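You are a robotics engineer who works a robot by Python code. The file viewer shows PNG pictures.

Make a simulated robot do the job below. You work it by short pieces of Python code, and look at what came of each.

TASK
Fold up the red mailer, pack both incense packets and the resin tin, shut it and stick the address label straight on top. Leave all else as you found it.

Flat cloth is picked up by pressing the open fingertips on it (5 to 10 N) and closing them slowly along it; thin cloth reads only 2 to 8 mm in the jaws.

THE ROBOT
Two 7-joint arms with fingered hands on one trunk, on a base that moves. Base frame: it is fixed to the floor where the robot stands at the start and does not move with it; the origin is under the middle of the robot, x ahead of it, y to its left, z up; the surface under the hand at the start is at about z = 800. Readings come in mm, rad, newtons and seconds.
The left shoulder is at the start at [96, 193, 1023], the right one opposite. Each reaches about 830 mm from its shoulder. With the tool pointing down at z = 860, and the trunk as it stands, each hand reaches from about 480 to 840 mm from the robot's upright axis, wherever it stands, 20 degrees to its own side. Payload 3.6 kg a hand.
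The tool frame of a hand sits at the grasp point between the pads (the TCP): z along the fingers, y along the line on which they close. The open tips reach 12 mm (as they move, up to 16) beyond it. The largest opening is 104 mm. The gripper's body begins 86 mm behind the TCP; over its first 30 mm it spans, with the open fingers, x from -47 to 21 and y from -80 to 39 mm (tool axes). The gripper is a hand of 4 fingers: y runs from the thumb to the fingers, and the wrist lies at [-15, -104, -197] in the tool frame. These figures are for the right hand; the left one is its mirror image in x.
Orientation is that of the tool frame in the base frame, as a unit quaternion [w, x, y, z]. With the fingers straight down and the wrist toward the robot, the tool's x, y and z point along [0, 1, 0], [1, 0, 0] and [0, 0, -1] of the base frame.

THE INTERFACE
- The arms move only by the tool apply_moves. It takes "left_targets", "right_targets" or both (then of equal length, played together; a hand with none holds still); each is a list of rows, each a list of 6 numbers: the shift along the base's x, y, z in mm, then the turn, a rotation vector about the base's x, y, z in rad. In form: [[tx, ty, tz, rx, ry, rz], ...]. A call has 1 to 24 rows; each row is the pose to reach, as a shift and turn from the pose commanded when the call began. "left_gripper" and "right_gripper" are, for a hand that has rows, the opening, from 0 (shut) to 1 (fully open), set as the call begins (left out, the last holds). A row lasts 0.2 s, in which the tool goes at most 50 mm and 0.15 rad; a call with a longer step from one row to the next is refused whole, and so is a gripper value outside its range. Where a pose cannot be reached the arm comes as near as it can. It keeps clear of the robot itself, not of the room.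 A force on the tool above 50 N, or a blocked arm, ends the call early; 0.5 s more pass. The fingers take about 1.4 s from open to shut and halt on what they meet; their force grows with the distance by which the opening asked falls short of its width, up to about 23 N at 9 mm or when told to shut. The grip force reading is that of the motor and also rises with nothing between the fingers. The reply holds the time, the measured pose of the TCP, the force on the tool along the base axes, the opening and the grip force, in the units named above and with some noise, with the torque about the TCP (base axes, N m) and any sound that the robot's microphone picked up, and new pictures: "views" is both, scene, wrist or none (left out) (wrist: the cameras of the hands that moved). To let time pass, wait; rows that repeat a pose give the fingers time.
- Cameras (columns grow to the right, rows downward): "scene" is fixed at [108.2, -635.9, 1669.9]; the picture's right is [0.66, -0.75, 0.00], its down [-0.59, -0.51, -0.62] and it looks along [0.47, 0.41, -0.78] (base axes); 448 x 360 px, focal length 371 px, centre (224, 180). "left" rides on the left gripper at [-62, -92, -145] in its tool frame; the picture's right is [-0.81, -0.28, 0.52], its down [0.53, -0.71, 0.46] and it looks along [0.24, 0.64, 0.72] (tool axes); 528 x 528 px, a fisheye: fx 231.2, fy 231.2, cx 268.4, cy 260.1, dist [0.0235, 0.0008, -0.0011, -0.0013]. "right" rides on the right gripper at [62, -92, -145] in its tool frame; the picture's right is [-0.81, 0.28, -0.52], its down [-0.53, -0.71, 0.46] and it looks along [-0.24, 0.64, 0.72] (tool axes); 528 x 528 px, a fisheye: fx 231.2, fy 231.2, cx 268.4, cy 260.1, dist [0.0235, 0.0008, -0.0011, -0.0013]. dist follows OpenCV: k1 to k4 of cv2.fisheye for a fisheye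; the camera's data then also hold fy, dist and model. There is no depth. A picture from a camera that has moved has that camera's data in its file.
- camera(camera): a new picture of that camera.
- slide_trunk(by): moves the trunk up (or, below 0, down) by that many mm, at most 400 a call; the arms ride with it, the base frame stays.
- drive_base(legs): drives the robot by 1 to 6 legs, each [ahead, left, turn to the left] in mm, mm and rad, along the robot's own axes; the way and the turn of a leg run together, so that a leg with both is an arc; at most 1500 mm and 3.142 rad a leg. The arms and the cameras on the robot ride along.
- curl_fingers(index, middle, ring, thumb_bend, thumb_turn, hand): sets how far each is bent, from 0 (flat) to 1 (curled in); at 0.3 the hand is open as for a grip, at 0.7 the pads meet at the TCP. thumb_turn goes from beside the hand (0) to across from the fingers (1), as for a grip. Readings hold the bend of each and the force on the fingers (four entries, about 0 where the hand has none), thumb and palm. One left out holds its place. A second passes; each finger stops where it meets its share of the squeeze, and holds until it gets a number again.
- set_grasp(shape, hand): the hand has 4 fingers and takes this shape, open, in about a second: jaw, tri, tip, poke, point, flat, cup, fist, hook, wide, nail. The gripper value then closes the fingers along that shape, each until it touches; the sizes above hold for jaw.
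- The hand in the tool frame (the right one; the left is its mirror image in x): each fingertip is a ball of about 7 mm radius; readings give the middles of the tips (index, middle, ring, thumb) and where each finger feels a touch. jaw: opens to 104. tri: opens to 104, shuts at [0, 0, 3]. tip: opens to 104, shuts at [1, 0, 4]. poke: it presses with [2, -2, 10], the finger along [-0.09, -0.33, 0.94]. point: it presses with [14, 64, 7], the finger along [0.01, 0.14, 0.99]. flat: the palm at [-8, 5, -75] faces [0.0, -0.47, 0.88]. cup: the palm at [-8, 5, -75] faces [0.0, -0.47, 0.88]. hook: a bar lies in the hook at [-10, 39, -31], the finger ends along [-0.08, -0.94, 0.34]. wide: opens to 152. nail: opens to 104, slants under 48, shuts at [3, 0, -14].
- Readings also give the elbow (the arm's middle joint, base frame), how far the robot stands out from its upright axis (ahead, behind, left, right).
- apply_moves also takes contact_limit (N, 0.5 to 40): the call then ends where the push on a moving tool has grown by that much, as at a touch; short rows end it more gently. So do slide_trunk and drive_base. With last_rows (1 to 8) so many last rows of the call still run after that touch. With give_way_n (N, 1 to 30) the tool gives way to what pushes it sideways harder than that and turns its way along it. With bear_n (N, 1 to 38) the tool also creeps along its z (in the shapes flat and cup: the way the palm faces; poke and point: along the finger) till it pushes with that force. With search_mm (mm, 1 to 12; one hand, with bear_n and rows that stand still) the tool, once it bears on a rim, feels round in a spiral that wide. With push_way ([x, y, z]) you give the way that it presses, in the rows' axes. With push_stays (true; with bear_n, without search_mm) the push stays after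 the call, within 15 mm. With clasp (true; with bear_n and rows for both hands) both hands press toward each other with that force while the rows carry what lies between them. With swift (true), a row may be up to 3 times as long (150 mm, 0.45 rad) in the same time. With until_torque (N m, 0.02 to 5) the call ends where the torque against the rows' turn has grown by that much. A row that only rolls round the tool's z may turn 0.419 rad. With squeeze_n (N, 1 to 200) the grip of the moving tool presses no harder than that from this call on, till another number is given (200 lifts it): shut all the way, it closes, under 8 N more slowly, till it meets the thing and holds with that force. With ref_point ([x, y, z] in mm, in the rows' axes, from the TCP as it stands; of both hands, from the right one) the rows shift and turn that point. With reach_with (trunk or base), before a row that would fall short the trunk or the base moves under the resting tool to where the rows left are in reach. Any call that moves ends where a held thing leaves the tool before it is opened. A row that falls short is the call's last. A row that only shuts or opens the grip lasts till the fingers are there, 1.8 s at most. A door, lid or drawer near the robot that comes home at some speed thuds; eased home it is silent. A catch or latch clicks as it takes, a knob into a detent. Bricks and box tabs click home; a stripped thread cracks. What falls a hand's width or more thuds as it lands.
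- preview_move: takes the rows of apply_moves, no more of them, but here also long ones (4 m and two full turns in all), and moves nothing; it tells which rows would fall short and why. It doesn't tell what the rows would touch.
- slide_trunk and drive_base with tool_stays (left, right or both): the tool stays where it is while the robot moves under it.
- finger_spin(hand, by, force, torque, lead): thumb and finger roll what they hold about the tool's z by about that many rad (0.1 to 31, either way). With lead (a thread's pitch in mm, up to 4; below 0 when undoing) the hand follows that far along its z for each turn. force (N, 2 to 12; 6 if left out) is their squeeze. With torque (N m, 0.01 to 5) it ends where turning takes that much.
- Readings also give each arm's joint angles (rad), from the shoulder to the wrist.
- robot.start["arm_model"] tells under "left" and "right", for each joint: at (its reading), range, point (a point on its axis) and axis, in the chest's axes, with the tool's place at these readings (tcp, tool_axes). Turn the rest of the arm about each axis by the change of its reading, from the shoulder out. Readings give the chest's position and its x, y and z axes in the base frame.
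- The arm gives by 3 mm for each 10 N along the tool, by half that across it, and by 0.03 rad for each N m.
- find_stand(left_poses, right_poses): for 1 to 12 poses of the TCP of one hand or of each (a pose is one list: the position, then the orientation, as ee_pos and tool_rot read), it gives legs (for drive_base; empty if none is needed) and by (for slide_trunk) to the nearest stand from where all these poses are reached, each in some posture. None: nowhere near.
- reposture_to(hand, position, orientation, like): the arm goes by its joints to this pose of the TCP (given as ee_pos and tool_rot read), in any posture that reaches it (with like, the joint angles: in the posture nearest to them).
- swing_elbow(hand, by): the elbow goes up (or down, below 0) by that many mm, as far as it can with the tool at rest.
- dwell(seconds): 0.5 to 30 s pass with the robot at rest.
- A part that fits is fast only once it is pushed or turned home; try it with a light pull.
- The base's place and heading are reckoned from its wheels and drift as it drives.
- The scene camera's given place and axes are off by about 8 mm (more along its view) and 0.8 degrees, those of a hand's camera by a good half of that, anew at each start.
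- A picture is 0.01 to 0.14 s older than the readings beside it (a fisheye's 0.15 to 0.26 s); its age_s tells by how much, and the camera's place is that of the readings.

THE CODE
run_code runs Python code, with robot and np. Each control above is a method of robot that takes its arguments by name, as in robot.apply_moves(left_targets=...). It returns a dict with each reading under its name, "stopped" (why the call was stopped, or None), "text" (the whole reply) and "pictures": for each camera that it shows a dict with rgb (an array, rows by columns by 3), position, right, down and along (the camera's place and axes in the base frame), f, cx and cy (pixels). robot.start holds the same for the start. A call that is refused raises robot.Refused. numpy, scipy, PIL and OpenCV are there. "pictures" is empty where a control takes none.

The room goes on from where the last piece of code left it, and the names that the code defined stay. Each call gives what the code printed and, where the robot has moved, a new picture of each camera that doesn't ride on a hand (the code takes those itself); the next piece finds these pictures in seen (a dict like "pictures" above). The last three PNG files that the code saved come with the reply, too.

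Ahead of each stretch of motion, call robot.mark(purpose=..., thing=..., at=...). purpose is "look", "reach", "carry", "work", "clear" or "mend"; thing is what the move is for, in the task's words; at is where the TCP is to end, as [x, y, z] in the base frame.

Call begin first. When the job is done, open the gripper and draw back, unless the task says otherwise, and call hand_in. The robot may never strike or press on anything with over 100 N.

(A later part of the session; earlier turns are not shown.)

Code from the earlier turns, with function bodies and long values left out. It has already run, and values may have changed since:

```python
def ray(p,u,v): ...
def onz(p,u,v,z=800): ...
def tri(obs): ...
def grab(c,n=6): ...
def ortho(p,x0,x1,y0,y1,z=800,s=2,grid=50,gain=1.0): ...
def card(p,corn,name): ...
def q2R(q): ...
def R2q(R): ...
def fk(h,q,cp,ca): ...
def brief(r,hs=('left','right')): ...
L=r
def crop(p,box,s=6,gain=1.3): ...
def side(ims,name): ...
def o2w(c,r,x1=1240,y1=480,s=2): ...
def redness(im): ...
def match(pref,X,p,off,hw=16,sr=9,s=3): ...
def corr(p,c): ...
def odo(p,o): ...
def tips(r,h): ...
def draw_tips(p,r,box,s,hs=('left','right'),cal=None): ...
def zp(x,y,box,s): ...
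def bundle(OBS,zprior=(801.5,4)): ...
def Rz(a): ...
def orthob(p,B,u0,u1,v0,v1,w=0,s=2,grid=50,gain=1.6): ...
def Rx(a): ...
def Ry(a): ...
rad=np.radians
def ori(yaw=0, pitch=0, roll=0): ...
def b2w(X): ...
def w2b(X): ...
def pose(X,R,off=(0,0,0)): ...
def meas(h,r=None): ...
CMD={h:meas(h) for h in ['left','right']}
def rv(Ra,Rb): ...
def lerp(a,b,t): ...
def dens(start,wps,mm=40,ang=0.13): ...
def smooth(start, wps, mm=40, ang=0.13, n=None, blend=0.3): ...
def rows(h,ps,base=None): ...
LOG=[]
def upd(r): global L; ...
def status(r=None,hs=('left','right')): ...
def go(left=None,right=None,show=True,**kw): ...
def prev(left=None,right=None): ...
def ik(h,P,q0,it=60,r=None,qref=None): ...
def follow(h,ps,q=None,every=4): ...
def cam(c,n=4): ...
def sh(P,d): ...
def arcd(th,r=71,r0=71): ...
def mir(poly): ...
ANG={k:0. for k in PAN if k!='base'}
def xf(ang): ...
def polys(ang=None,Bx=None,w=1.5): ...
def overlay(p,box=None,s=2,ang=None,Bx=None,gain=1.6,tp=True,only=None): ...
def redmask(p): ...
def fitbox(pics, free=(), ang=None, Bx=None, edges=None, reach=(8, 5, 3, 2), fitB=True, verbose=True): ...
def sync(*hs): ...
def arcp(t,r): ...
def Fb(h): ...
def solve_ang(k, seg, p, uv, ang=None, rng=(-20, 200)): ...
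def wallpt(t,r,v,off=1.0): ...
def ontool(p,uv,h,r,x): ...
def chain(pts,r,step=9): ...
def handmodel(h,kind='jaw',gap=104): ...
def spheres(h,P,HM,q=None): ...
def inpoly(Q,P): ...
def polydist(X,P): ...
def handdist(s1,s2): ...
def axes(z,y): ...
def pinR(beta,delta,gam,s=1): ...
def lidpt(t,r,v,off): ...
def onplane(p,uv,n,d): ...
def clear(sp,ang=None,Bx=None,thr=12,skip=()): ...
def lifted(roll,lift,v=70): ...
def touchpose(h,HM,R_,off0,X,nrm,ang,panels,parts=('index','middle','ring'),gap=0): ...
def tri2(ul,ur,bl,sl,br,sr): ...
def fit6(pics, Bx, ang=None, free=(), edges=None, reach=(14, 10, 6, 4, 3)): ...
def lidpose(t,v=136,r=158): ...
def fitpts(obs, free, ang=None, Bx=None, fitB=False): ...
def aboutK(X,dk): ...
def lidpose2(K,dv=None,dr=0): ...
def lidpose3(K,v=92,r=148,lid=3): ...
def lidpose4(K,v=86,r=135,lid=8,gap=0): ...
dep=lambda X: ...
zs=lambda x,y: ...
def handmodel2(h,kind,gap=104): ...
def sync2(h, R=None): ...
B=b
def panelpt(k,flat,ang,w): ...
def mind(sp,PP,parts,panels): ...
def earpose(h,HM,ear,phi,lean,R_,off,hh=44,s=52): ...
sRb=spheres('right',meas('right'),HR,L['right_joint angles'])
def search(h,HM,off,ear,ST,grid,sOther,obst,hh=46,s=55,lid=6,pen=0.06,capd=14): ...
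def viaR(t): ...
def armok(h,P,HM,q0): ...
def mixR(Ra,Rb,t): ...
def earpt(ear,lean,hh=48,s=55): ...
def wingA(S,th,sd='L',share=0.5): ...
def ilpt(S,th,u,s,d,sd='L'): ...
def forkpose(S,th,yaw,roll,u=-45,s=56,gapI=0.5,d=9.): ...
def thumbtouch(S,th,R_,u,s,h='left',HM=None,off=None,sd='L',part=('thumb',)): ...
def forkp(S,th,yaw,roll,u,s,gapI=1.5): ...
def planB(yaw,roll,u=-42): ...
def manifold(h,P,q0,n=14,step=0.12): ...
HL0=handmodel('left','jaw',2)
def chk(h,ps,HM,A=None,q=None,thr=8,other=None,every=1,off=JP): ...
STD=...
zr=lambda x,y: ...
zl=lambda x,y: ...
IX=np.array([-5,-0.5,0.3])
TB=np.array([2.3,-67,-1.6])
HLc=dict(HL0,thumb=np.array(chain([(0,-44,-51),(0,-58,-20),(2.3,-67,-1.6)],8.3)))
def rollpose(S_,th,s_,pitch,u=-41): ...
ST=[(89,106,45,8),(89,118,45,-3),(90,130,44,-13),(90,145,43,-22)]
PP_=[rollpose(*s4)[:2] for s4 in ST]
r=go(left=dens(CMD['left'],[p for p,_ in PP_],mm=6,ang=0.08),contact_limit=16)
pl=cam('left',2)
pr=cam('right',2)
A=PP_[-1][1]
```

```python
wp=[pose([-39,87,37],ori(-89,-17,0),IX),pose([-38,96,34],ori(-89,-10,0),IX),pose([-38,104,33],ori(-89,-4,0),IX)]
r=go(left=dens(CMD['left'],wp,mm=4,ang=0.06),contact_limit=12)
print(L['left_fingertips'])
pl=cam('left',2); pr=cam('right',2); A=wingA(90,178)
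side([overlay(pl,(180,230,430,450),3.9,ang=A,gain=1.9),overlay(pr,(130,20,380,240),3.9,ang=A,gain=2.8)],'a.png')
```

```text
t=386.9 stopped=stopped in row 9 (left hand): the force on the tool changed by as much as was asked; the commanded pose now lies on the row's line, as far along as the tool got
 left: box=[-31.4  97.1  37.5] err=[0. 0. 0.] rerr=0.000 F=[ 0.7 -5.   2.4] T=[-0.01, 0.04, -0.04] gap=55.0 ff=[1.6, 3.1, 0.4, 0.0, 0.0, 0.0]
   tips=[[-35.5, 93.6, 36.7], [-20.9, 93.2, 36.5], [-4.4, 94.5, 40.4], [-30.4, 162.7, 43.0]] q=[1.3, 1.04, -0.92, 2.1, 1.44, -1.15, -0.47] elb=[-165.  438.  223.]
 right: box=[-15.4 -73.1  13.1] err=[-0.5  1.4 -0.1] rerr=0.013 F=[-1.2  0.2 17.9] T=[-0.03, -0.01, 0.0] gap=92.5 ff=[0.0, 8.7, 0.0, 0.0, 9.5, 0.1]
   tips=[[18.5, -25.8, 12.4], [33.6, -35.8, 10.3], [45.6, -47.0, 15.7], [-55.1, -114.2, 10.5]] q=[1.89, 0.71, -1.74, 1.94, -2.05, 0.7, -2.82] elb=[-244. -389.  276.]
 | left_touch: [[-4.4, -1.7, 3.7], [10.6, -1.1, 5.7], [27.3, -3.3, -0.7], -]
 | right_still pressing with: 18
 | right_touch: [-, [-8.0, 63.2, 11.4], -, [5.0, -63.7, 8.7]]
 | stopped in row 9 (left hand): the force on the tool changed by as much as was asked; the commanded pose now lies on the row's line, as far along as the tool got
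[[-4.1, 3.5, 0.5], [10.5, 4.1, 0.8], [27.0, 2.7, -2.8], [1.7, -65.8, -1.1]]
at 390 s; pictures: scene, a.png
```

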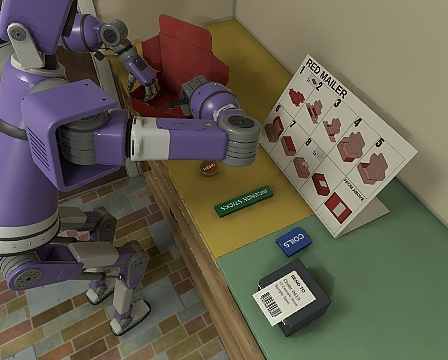

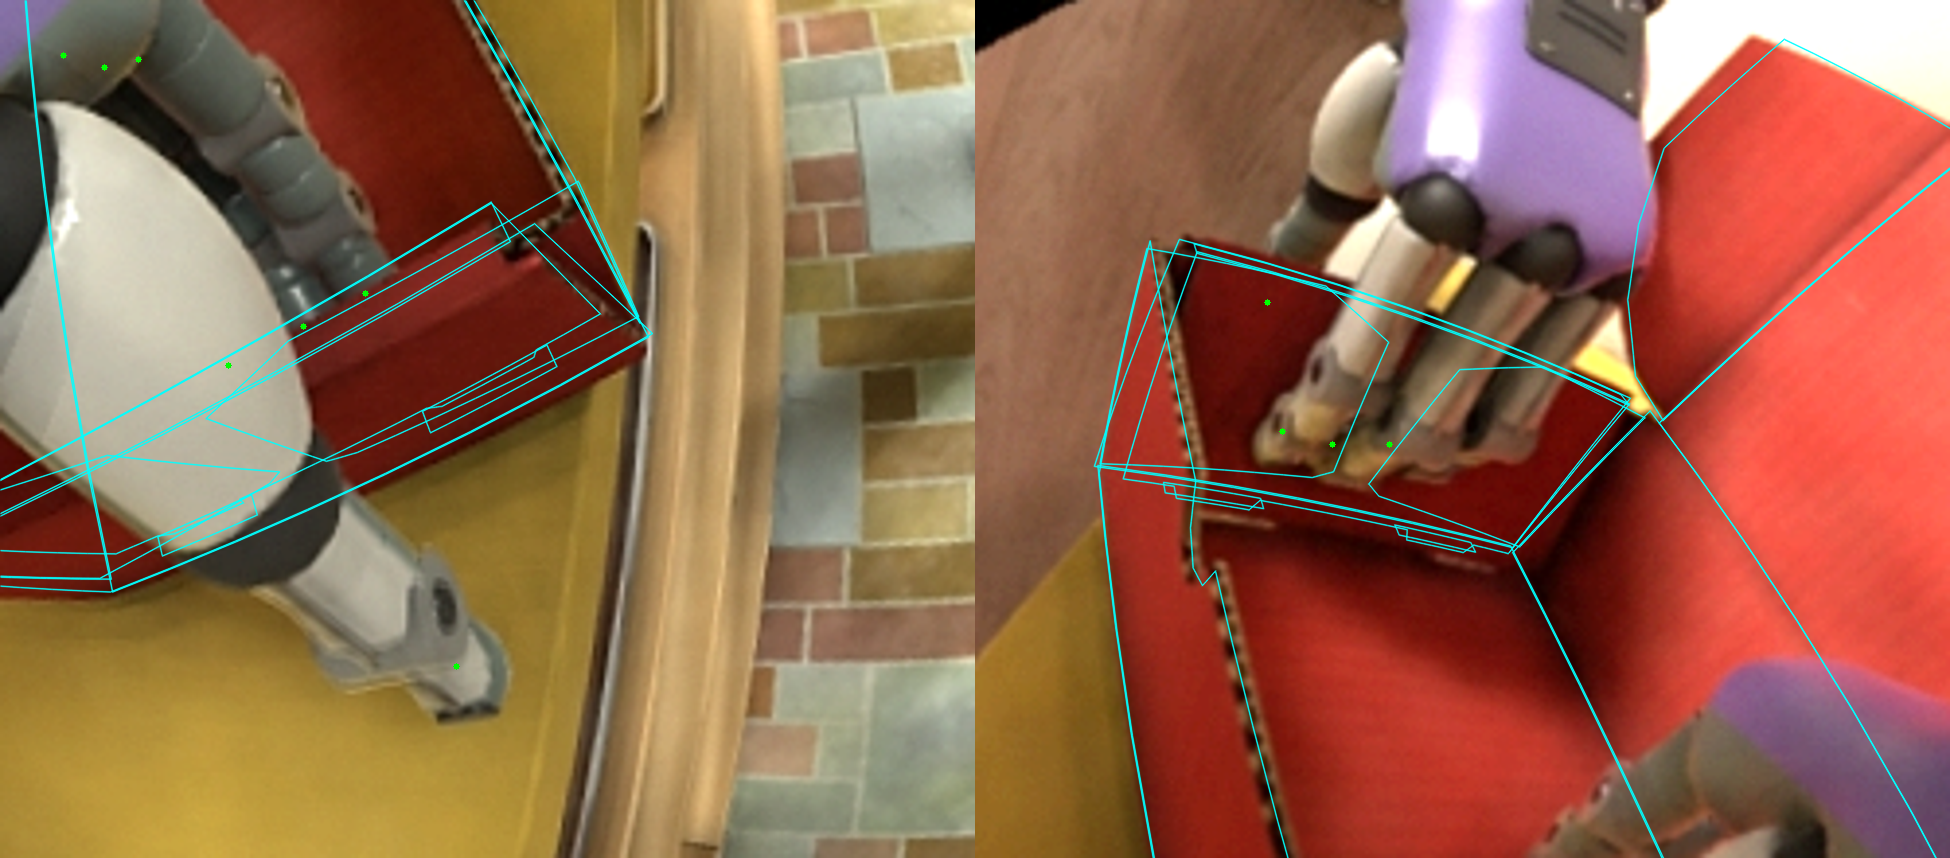

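```python
sync2('left')
c=CMD['left']
r=go(left=[sh(c,[0,0.5*i,0.2*i]) for i in range(1,9)],left_gripper=0.0,squeeze_n=200)
print(L['left_fingertips'],L['left_bend'])
```

```text
left cmd-meas [-0.4  0.8 -0.9] fit 1.9
t=395.6 stopped=None
 left: box=[-32.9 103.1  37. ] err=[-1.1  1.1 -1.2] rerr=0.006 F=[-3.   1.  -1.3] T=[-0.02, 0.03, -0.08] gap=4.6 ff=[9.8, 6.5, 2.4, 0.0, 19.0, 0.0]
   tips=[[-36.6, 100.9, 33.2], [-20.3, 100.4, 34.0], [-5.2, 100.4, 38.7], [-33.8, 123.3, 36.8]] q=[1.29, 1.06, -0.92, 2.1, 1.46, -1.16, -0.48] elb=[-166.  441.  223.]
 right: box=[-13.1 -73.7  12.3] err=[ 1.9  0.8 -0.9] rerr=0.010 F=[ 3.4  0.3 17.6] T=[0.0, -0.08, -0.05] gap=93.1 ff=[0.0, 9.1, 0.0, 0.0, 8.6, 0.1]
   tips=[[21.1, -26.5, 11.8], [33.8, -38.2, 10.2], [48.0, -47.8, 15.1], [-52.0, -116.5, 9.8]] q=[1.89, 0.71, -1.74, 1.94, -2.05, 0.7, -2.82] elb=[-242. -393.  275.]
 | left_touch: [[-4.1, -2.5, 3.9], [11.8, -2.1, 3.7], [27.8, -2.5, 0.0], [-0.2, -15.6, 2.0]]
 | right_still pressing with: 18
 | right_touch: [-, [-7.9, 59.9, 12.2], -, [2.8, -64.5, 7.4]]
[[-3.7, 2.4, 3.6], [12.6, 3.0, 2.9], [27.7, 2.8, -1.7], [-0.7, -20.2, 1.6]] [0.71, 0.71, 0.71, 0.59, 1.0]
at 396 s; pictures: scene
```

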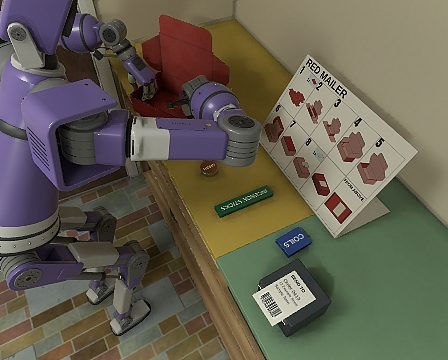

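```python
upd(robot.dwell(seconds=0.5)); status(hs=('left',)); print(L['left_fingertips'])
pl=cam('left',4); pr=cam('right',4); A=wingA(90,178)
side([overlay(pl,(180,230,430,450),3.9,ang=A,gain=1.9),overlay(pr,(130,20,380,240),3.9,ang=A,gain=2.8)],'a.png')
crop(pr,(160,70,320,190),9,3.6).save('b.png')
```

```text
t=398.5 stopped=None
 left: box=[-31.7 102.4  38.6] err=[0.1 0.5 0.4] rerr=0.006 F=[-1.1  1.9 -2.2] T=[-0.08, -0.01, -0.01] gap=4.2 ff=[9.9, 6.0, 2.1, 0.0, 20.4, 0.1]
   tips=[[-38.5, 100.5, 35.7], [-19.1, 99.8, 35.6], [-4.8, 99.8, 38.6], [-32.2, 122.4, 37.4]] q=[1.29, 1.06, -0.92, 2.1, 1.46, -1.15, -0.48] elb=[-166.  441.  220.]
 | left_mean force: [-1.91, 1.66, -2.33]
 | left_touch: [[-7.4, -2.1, 3.7], [11.8, -1.6, 2.4], [26.6, -2.4, 0.4], [0.1, -14.5, 2.7]]
 | right_mean force: [2.65, -1.72, 18.84]
 | right_still pressing with: 18
 | right_touch: [-, [-8.1, 61.9, 12.0], -, [3.7, -63.1, 8.5]]
[[-6.8, 2.0, 2.7], [12.6, 3.0, 2.9], [26.9, 3.0, 0.0], [-0.2, -19.8, 2.6]]
at 403 s; pictures: scene, a.png, b.png
```

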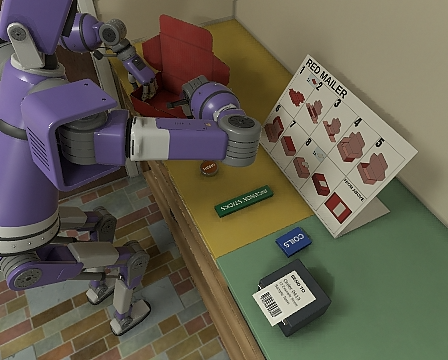

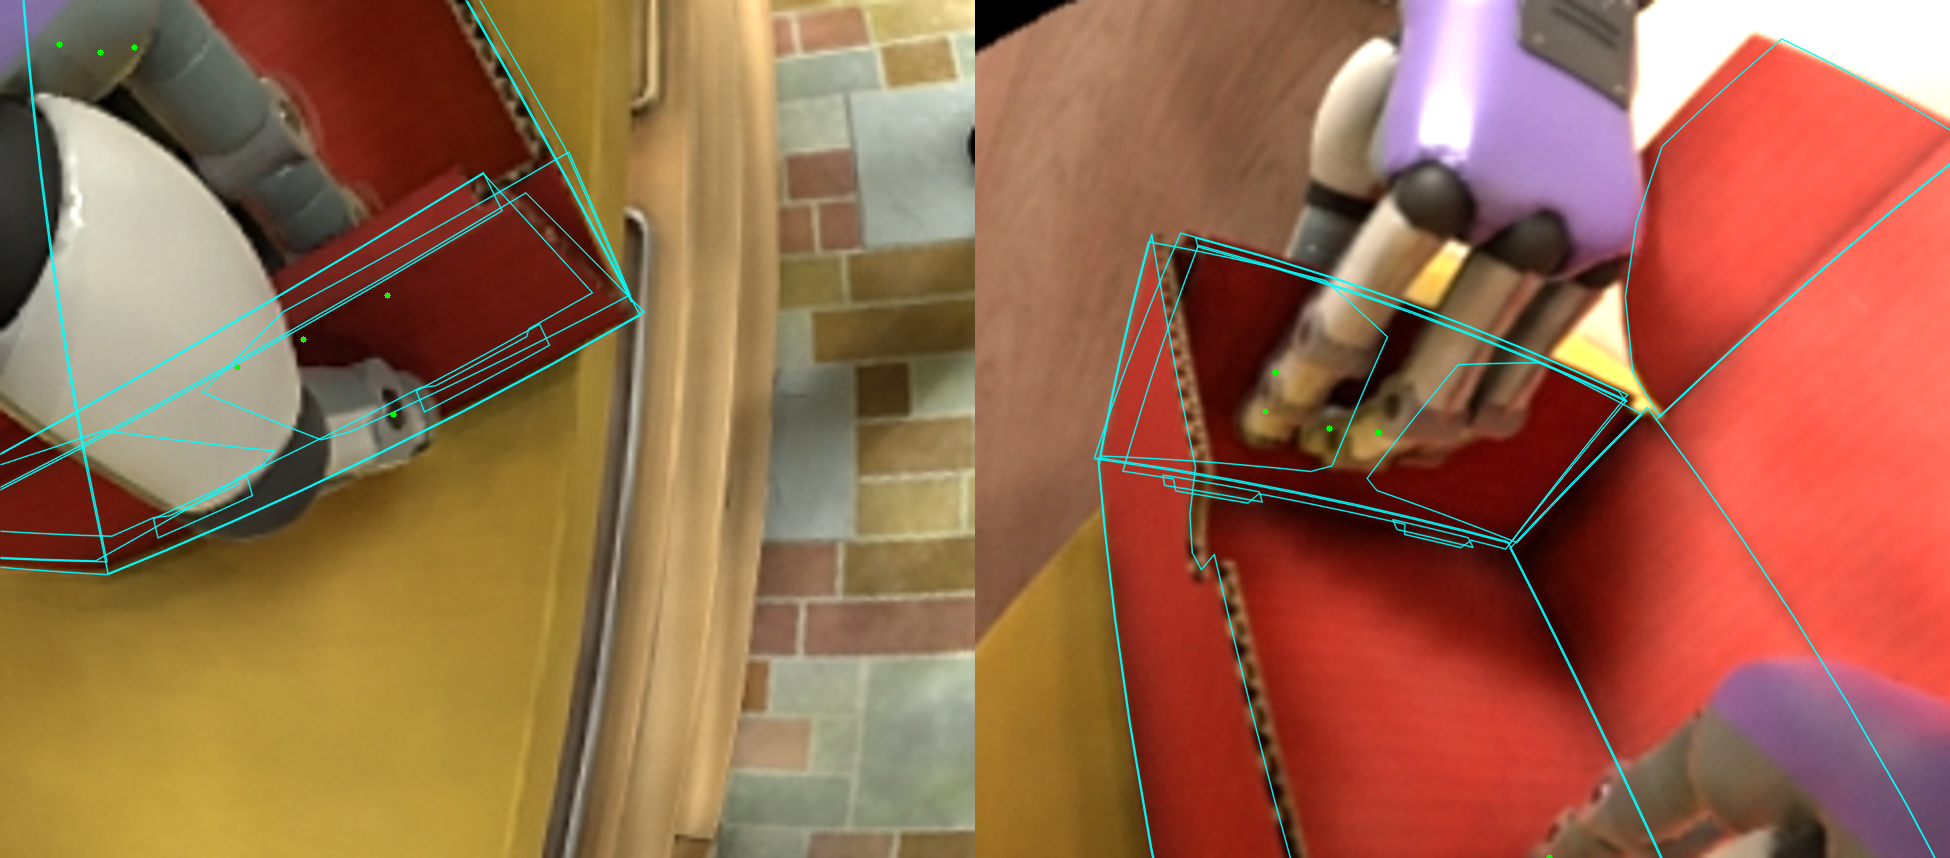

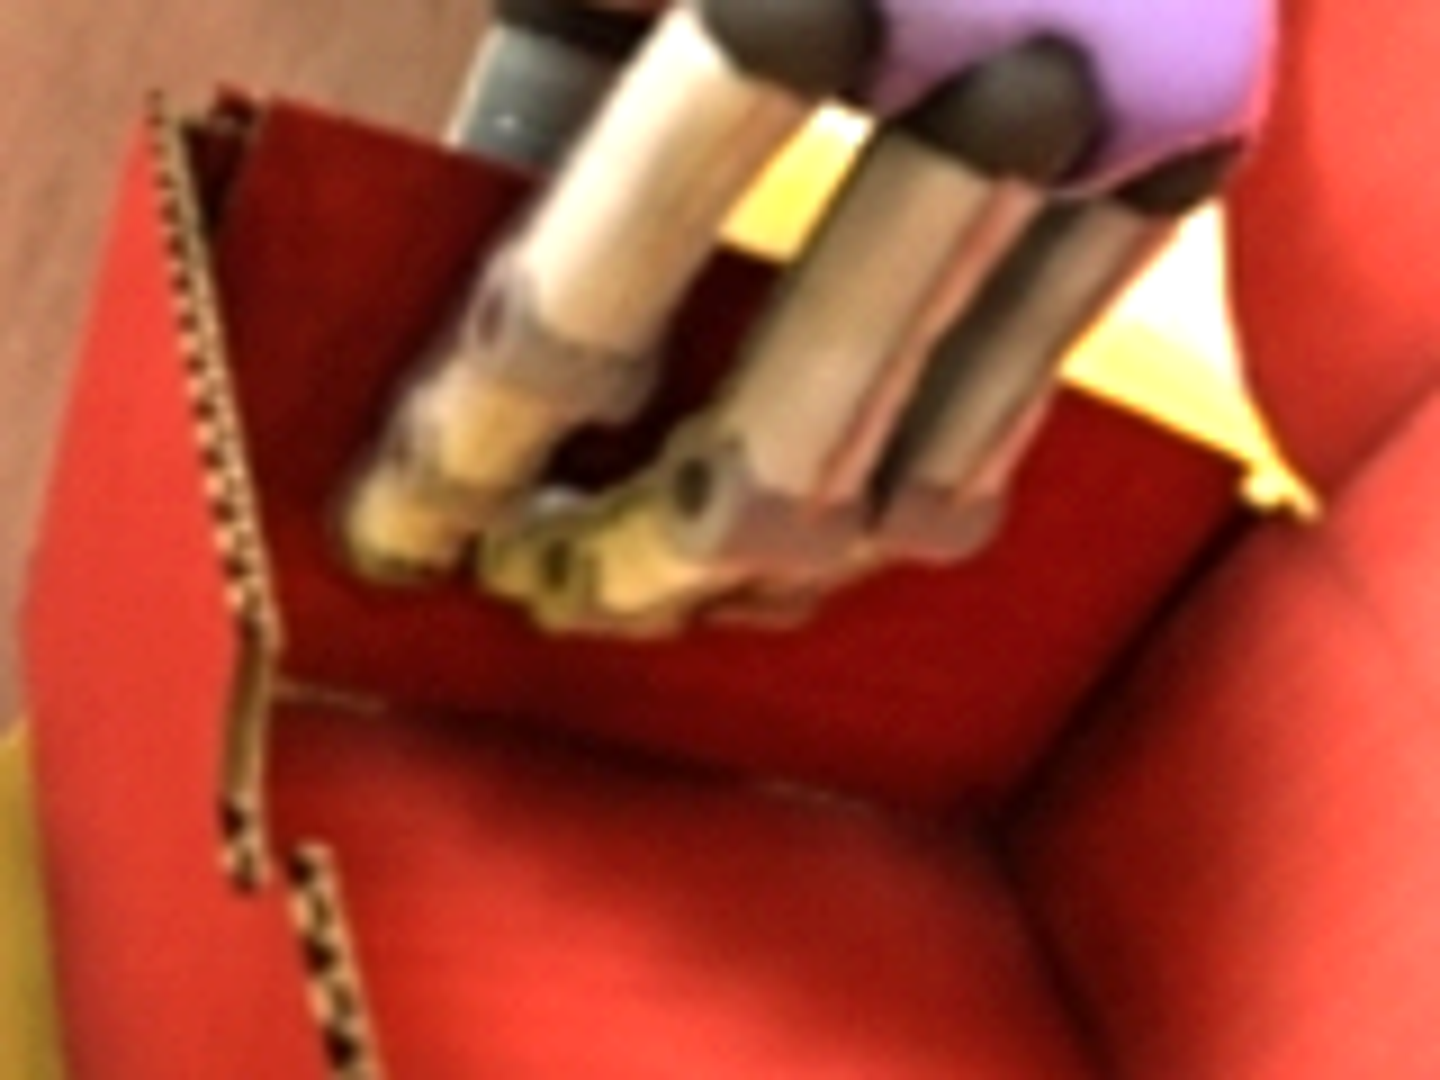

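```python
sync2('left'); c=CMD['left']; TC=np.array([0,-14.5,2.5]); Xc=w2b(c[0]+c[1]@TC); Rc=Rz(B[3]).T@c[1]
ps_=[pose(Xc+[0,1.5*t,-1.0*t],Rx(rad(16*t))@Rc,TC) for t in np.linspace(0,1,9)[1:]]
r=go(left=[c,c]+ps_+[ps_[-1]]*2,bear_n=10)
print(L['left_fingertips'])
pl=cam('left',3); pr=cam('right',3)
side([overlay(pl,(180,230,430,450),3.9,ang=A,gain=1.9),crop(pr,(160,70,320,190),6,3.6)],'a.png')
```

```text
left cmd-meas [-0.4 -0.2  0.4] fit 1.5
t=408.5 stopped=None
 left: box=[-30.7 103.7  32.1] err=[0. 0. 0.] rerr=0.000 F=[-0.4  2.  10.5] T=[-0.69, -0.11, -0.08] gap=7.3 ff=[16.3, 10.7, 0.8, 0.1, 29.9, 0.0]
   tips=[[-36.3, 104.0, 29.7], [-19.8, 102.6, 31.2], [-3.7, 103.1, 32.6], [-31.4, 123.3, 36.8]] q=[1.42, 0.91, -1.02, 2.07, 1.29, -1.43, -0.31] elb=[-137.  402.  215.]
 right: box=[-15.  -74.   12.5] err=[-0.   0.5 -0.7] rerr=0.015 F=[ 2.2 -2.2 18.5] T=[-0.08, -0.01, 0.04] gap=93.1 ff=[0.0, 8.7, 0.0, 0.0, 9.4, 0.0]
   tips=[[18.9, -26.6, 11.7], [33.5, -37.3, 9.8], [46.0, -47.7, 15.0], [-53.2, -117.1, 9.7]] q=[1.89, 0.71, -1.74, 1.94, -2.04, 0.7, -2.82] elb=[-242. -393.  275.]
 | left_mean force: [-3.03, 3.47, 11.22]
 | left_touch: [[-6.7, -4.8, 3.4], [15.2, -2.6, 8.0], [27.2, -4.2, 1.0], [-1.3, -22.8, -23.9]]
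 | right_mean force: [3.33, -1.59, 18.22]
 | right_still pressing with: 18
 | right_touch: [-, [-7.8, 61.6, 11.4], -, [3.8, -63.3, 7.7]]
[[-5.6, 0.4, 2.3], [10.9, 1.4, 0.6], [27.0, 0.7, -0.4], [-0.5, -20.1, 1.8]]
at 412 s; pictures: scene, a.png
```

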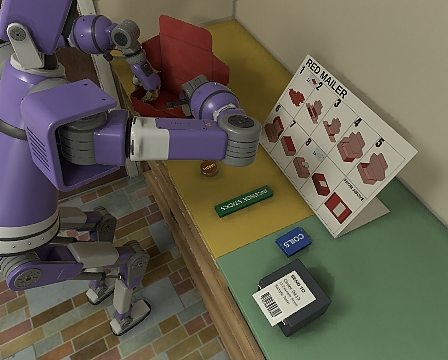

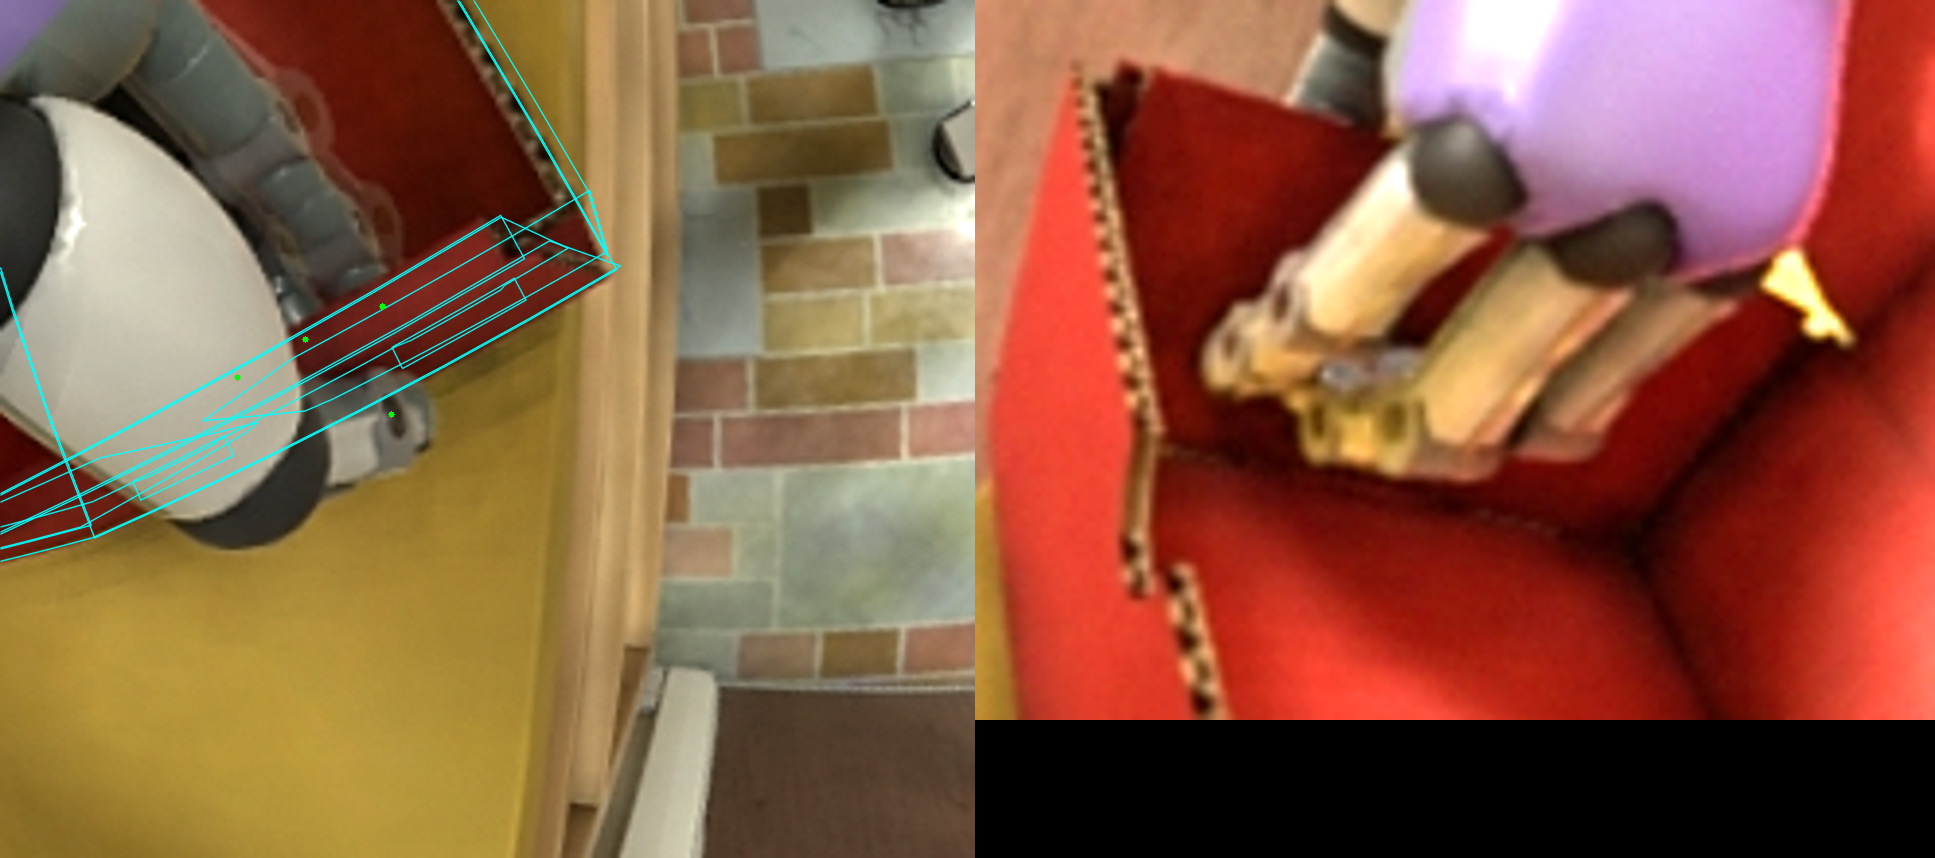

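```python
r=robot.camera(camera='right'); print(r['text'][:600]); print([k for k in r if k not in L])
pr=cam('right',8)
im=crop(pr,(180,130,290,185),16,4.5); im.save('a.png')
overlay(pr,(180,130,290,185),16,ang=wingA(90,180),gain=4.5).save('b.png')
```

```text
taken
['taken']
at 419 s; pictures: a.png, b.png
```

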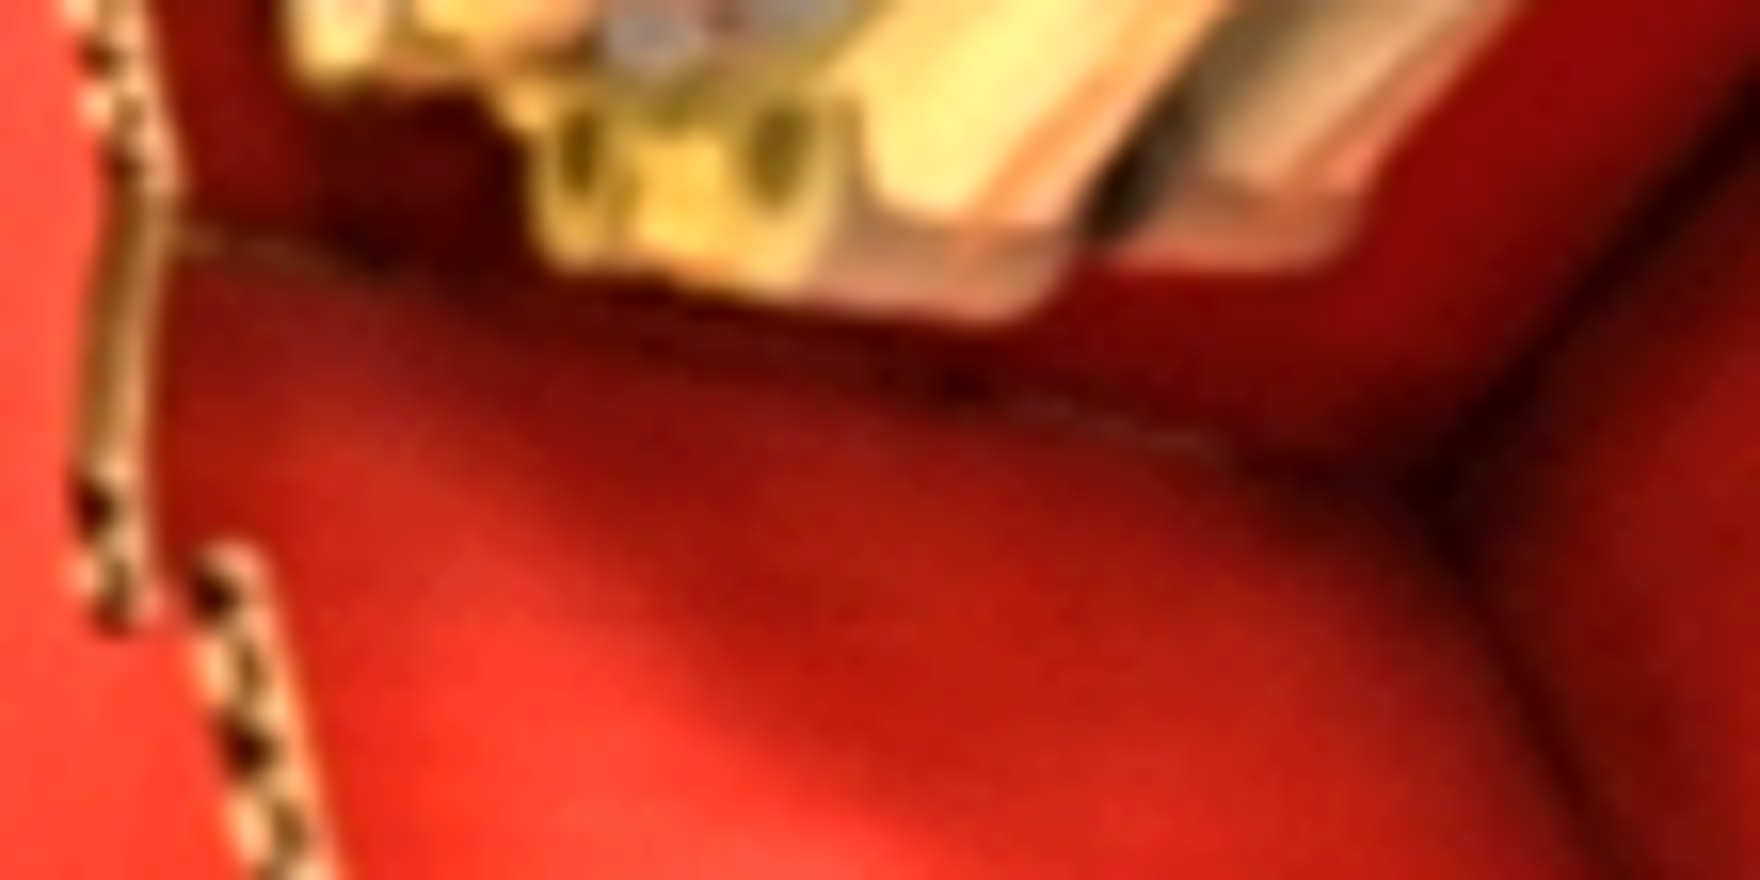

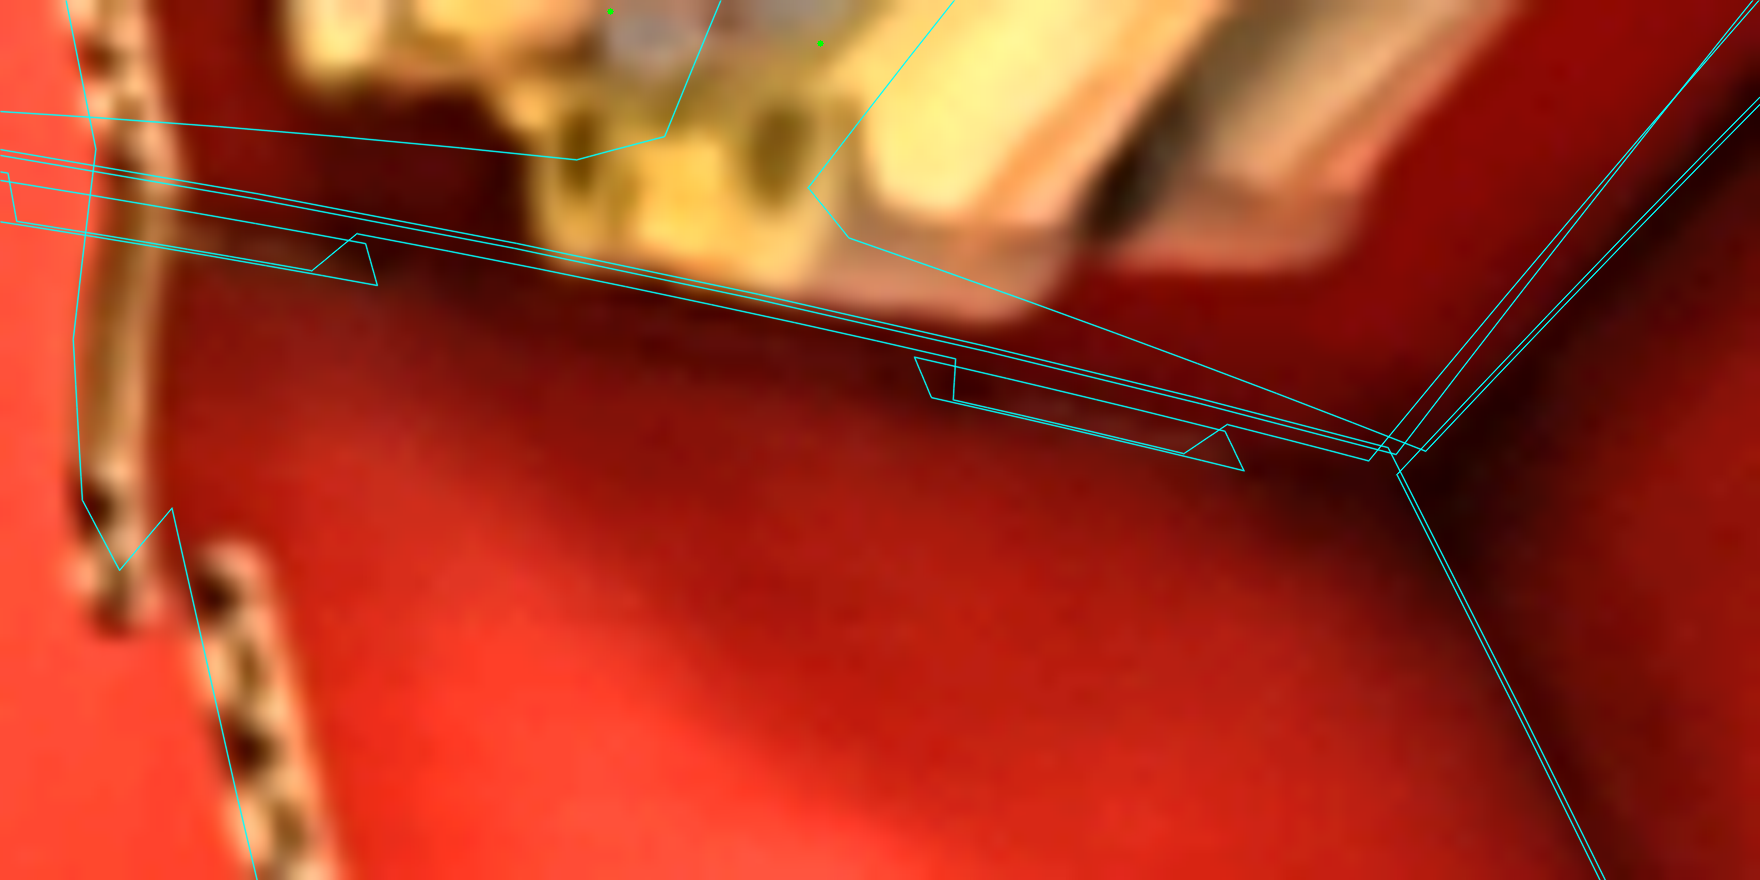

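```python
upd(robot.dwell(seconds=0.5)); status()
for d in LOG:
    for l in d['text'].split('\n'):
        if any(w in l.lower() for w in ('sound','click','thud','heard','micro')): print(d['time'],l)
print(set(k for d in LOG for k in d)-STD)
```

```text
t=421.3 stopped=None
 left: box=[-31.1 104.1  31.7] err=[-0.4  0.4 -0.4] rerr=0.005 F=[-3.9  4.1 12.1] T=[-0.59, 0.0, -0.08] gap=6.6 ff=[17.4, 6.3, 1.3, 0.1, 29.0, 0.1]
   tips=[[-35.3, 105.0, 28.8], [-19.9, 103.0, 28.5], [-3.7, 102.6, 33.5], [-31.9, 123.7, 36.5]] q=[1.42, 0.91, -1.02, 2.07, 1.29, -1.44, -0.31] elb=[-131.  400.  214.]
 right: box=[-14.8 -74.1  12.4] err=[ 0.2  0.5 -0.8] rerr=0.017 F=[ 3.1 -2.1 17.1] T=[-0.11, -0.01, 0.0] gap=93.1 ff=[0.0, 8.1, 0.1, 0.1, 9.5, 0.0]
   tips=[[19.1, -26.6, 11.5], [33.7, -37.3, 9.7], [46.2, -47.8, 14.9], [-53.0, -117.1, 9.7]] q=[1.89, 0.71, -1.74, 1.94, -2.05, 0.7, -2.82] elb=[-242. -393.  275.]
 | left_mean force: [-3.84, 3.2, 12.29]
 | left_touch: [[-4.4, -4.3, 4.1], [13.1, -1.5, 6.7], [26.7, -3.8, 0.1], [0.1, -22.4, -24.6]]
 | right_mean force: [3.75, -1.63, 17.4]
 | right_still pressing with: 18
 | right_touch: [-, [-7.9, 62.0, 11.7], -, [4.5, -63.0, 8.4]]
{'stopped', 'text', 'stopped in row 9 (left hand)', 'right_still pressing with', 'left hand out of reach, approached as far as the arm can', 'left_still pressing with', 'stopped in row 6 (left hand)', 'left_mean force', 'right_mean force', 'right_touch', 'left_touch'}
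at 422 s; pictures: scene
```

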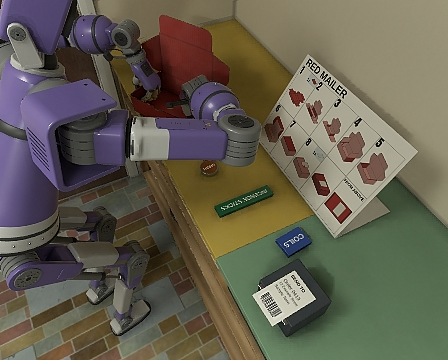

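```python
pl=cam('left',5)
side([crop(pl,(275,255,355,325),12,3.2),overlay(pl,(275,255,355,325),12,ang=wingA(90,180),gain=3.2,only=('SL','PL','IL','F','eFL'))],'a.png')
side([crop(pr,(165,70,225,115),16,3.2),overlay(pr,(165,70,225,115),16,ang=wingA(90,180),gain=3.2,only=('SL','PL','IL','F','eFL'))],'b.png')
side([crop(pr,(270,100,330,145),16,3.2),overlay(pr,(270,100,330,145),16,ang=wingA(90,180),gain=3.2,only=('SL','PL','IL','K','eKL'))],'c.png')
```

```text
at 426 s; pictures: a.png, b.png, c.png
```

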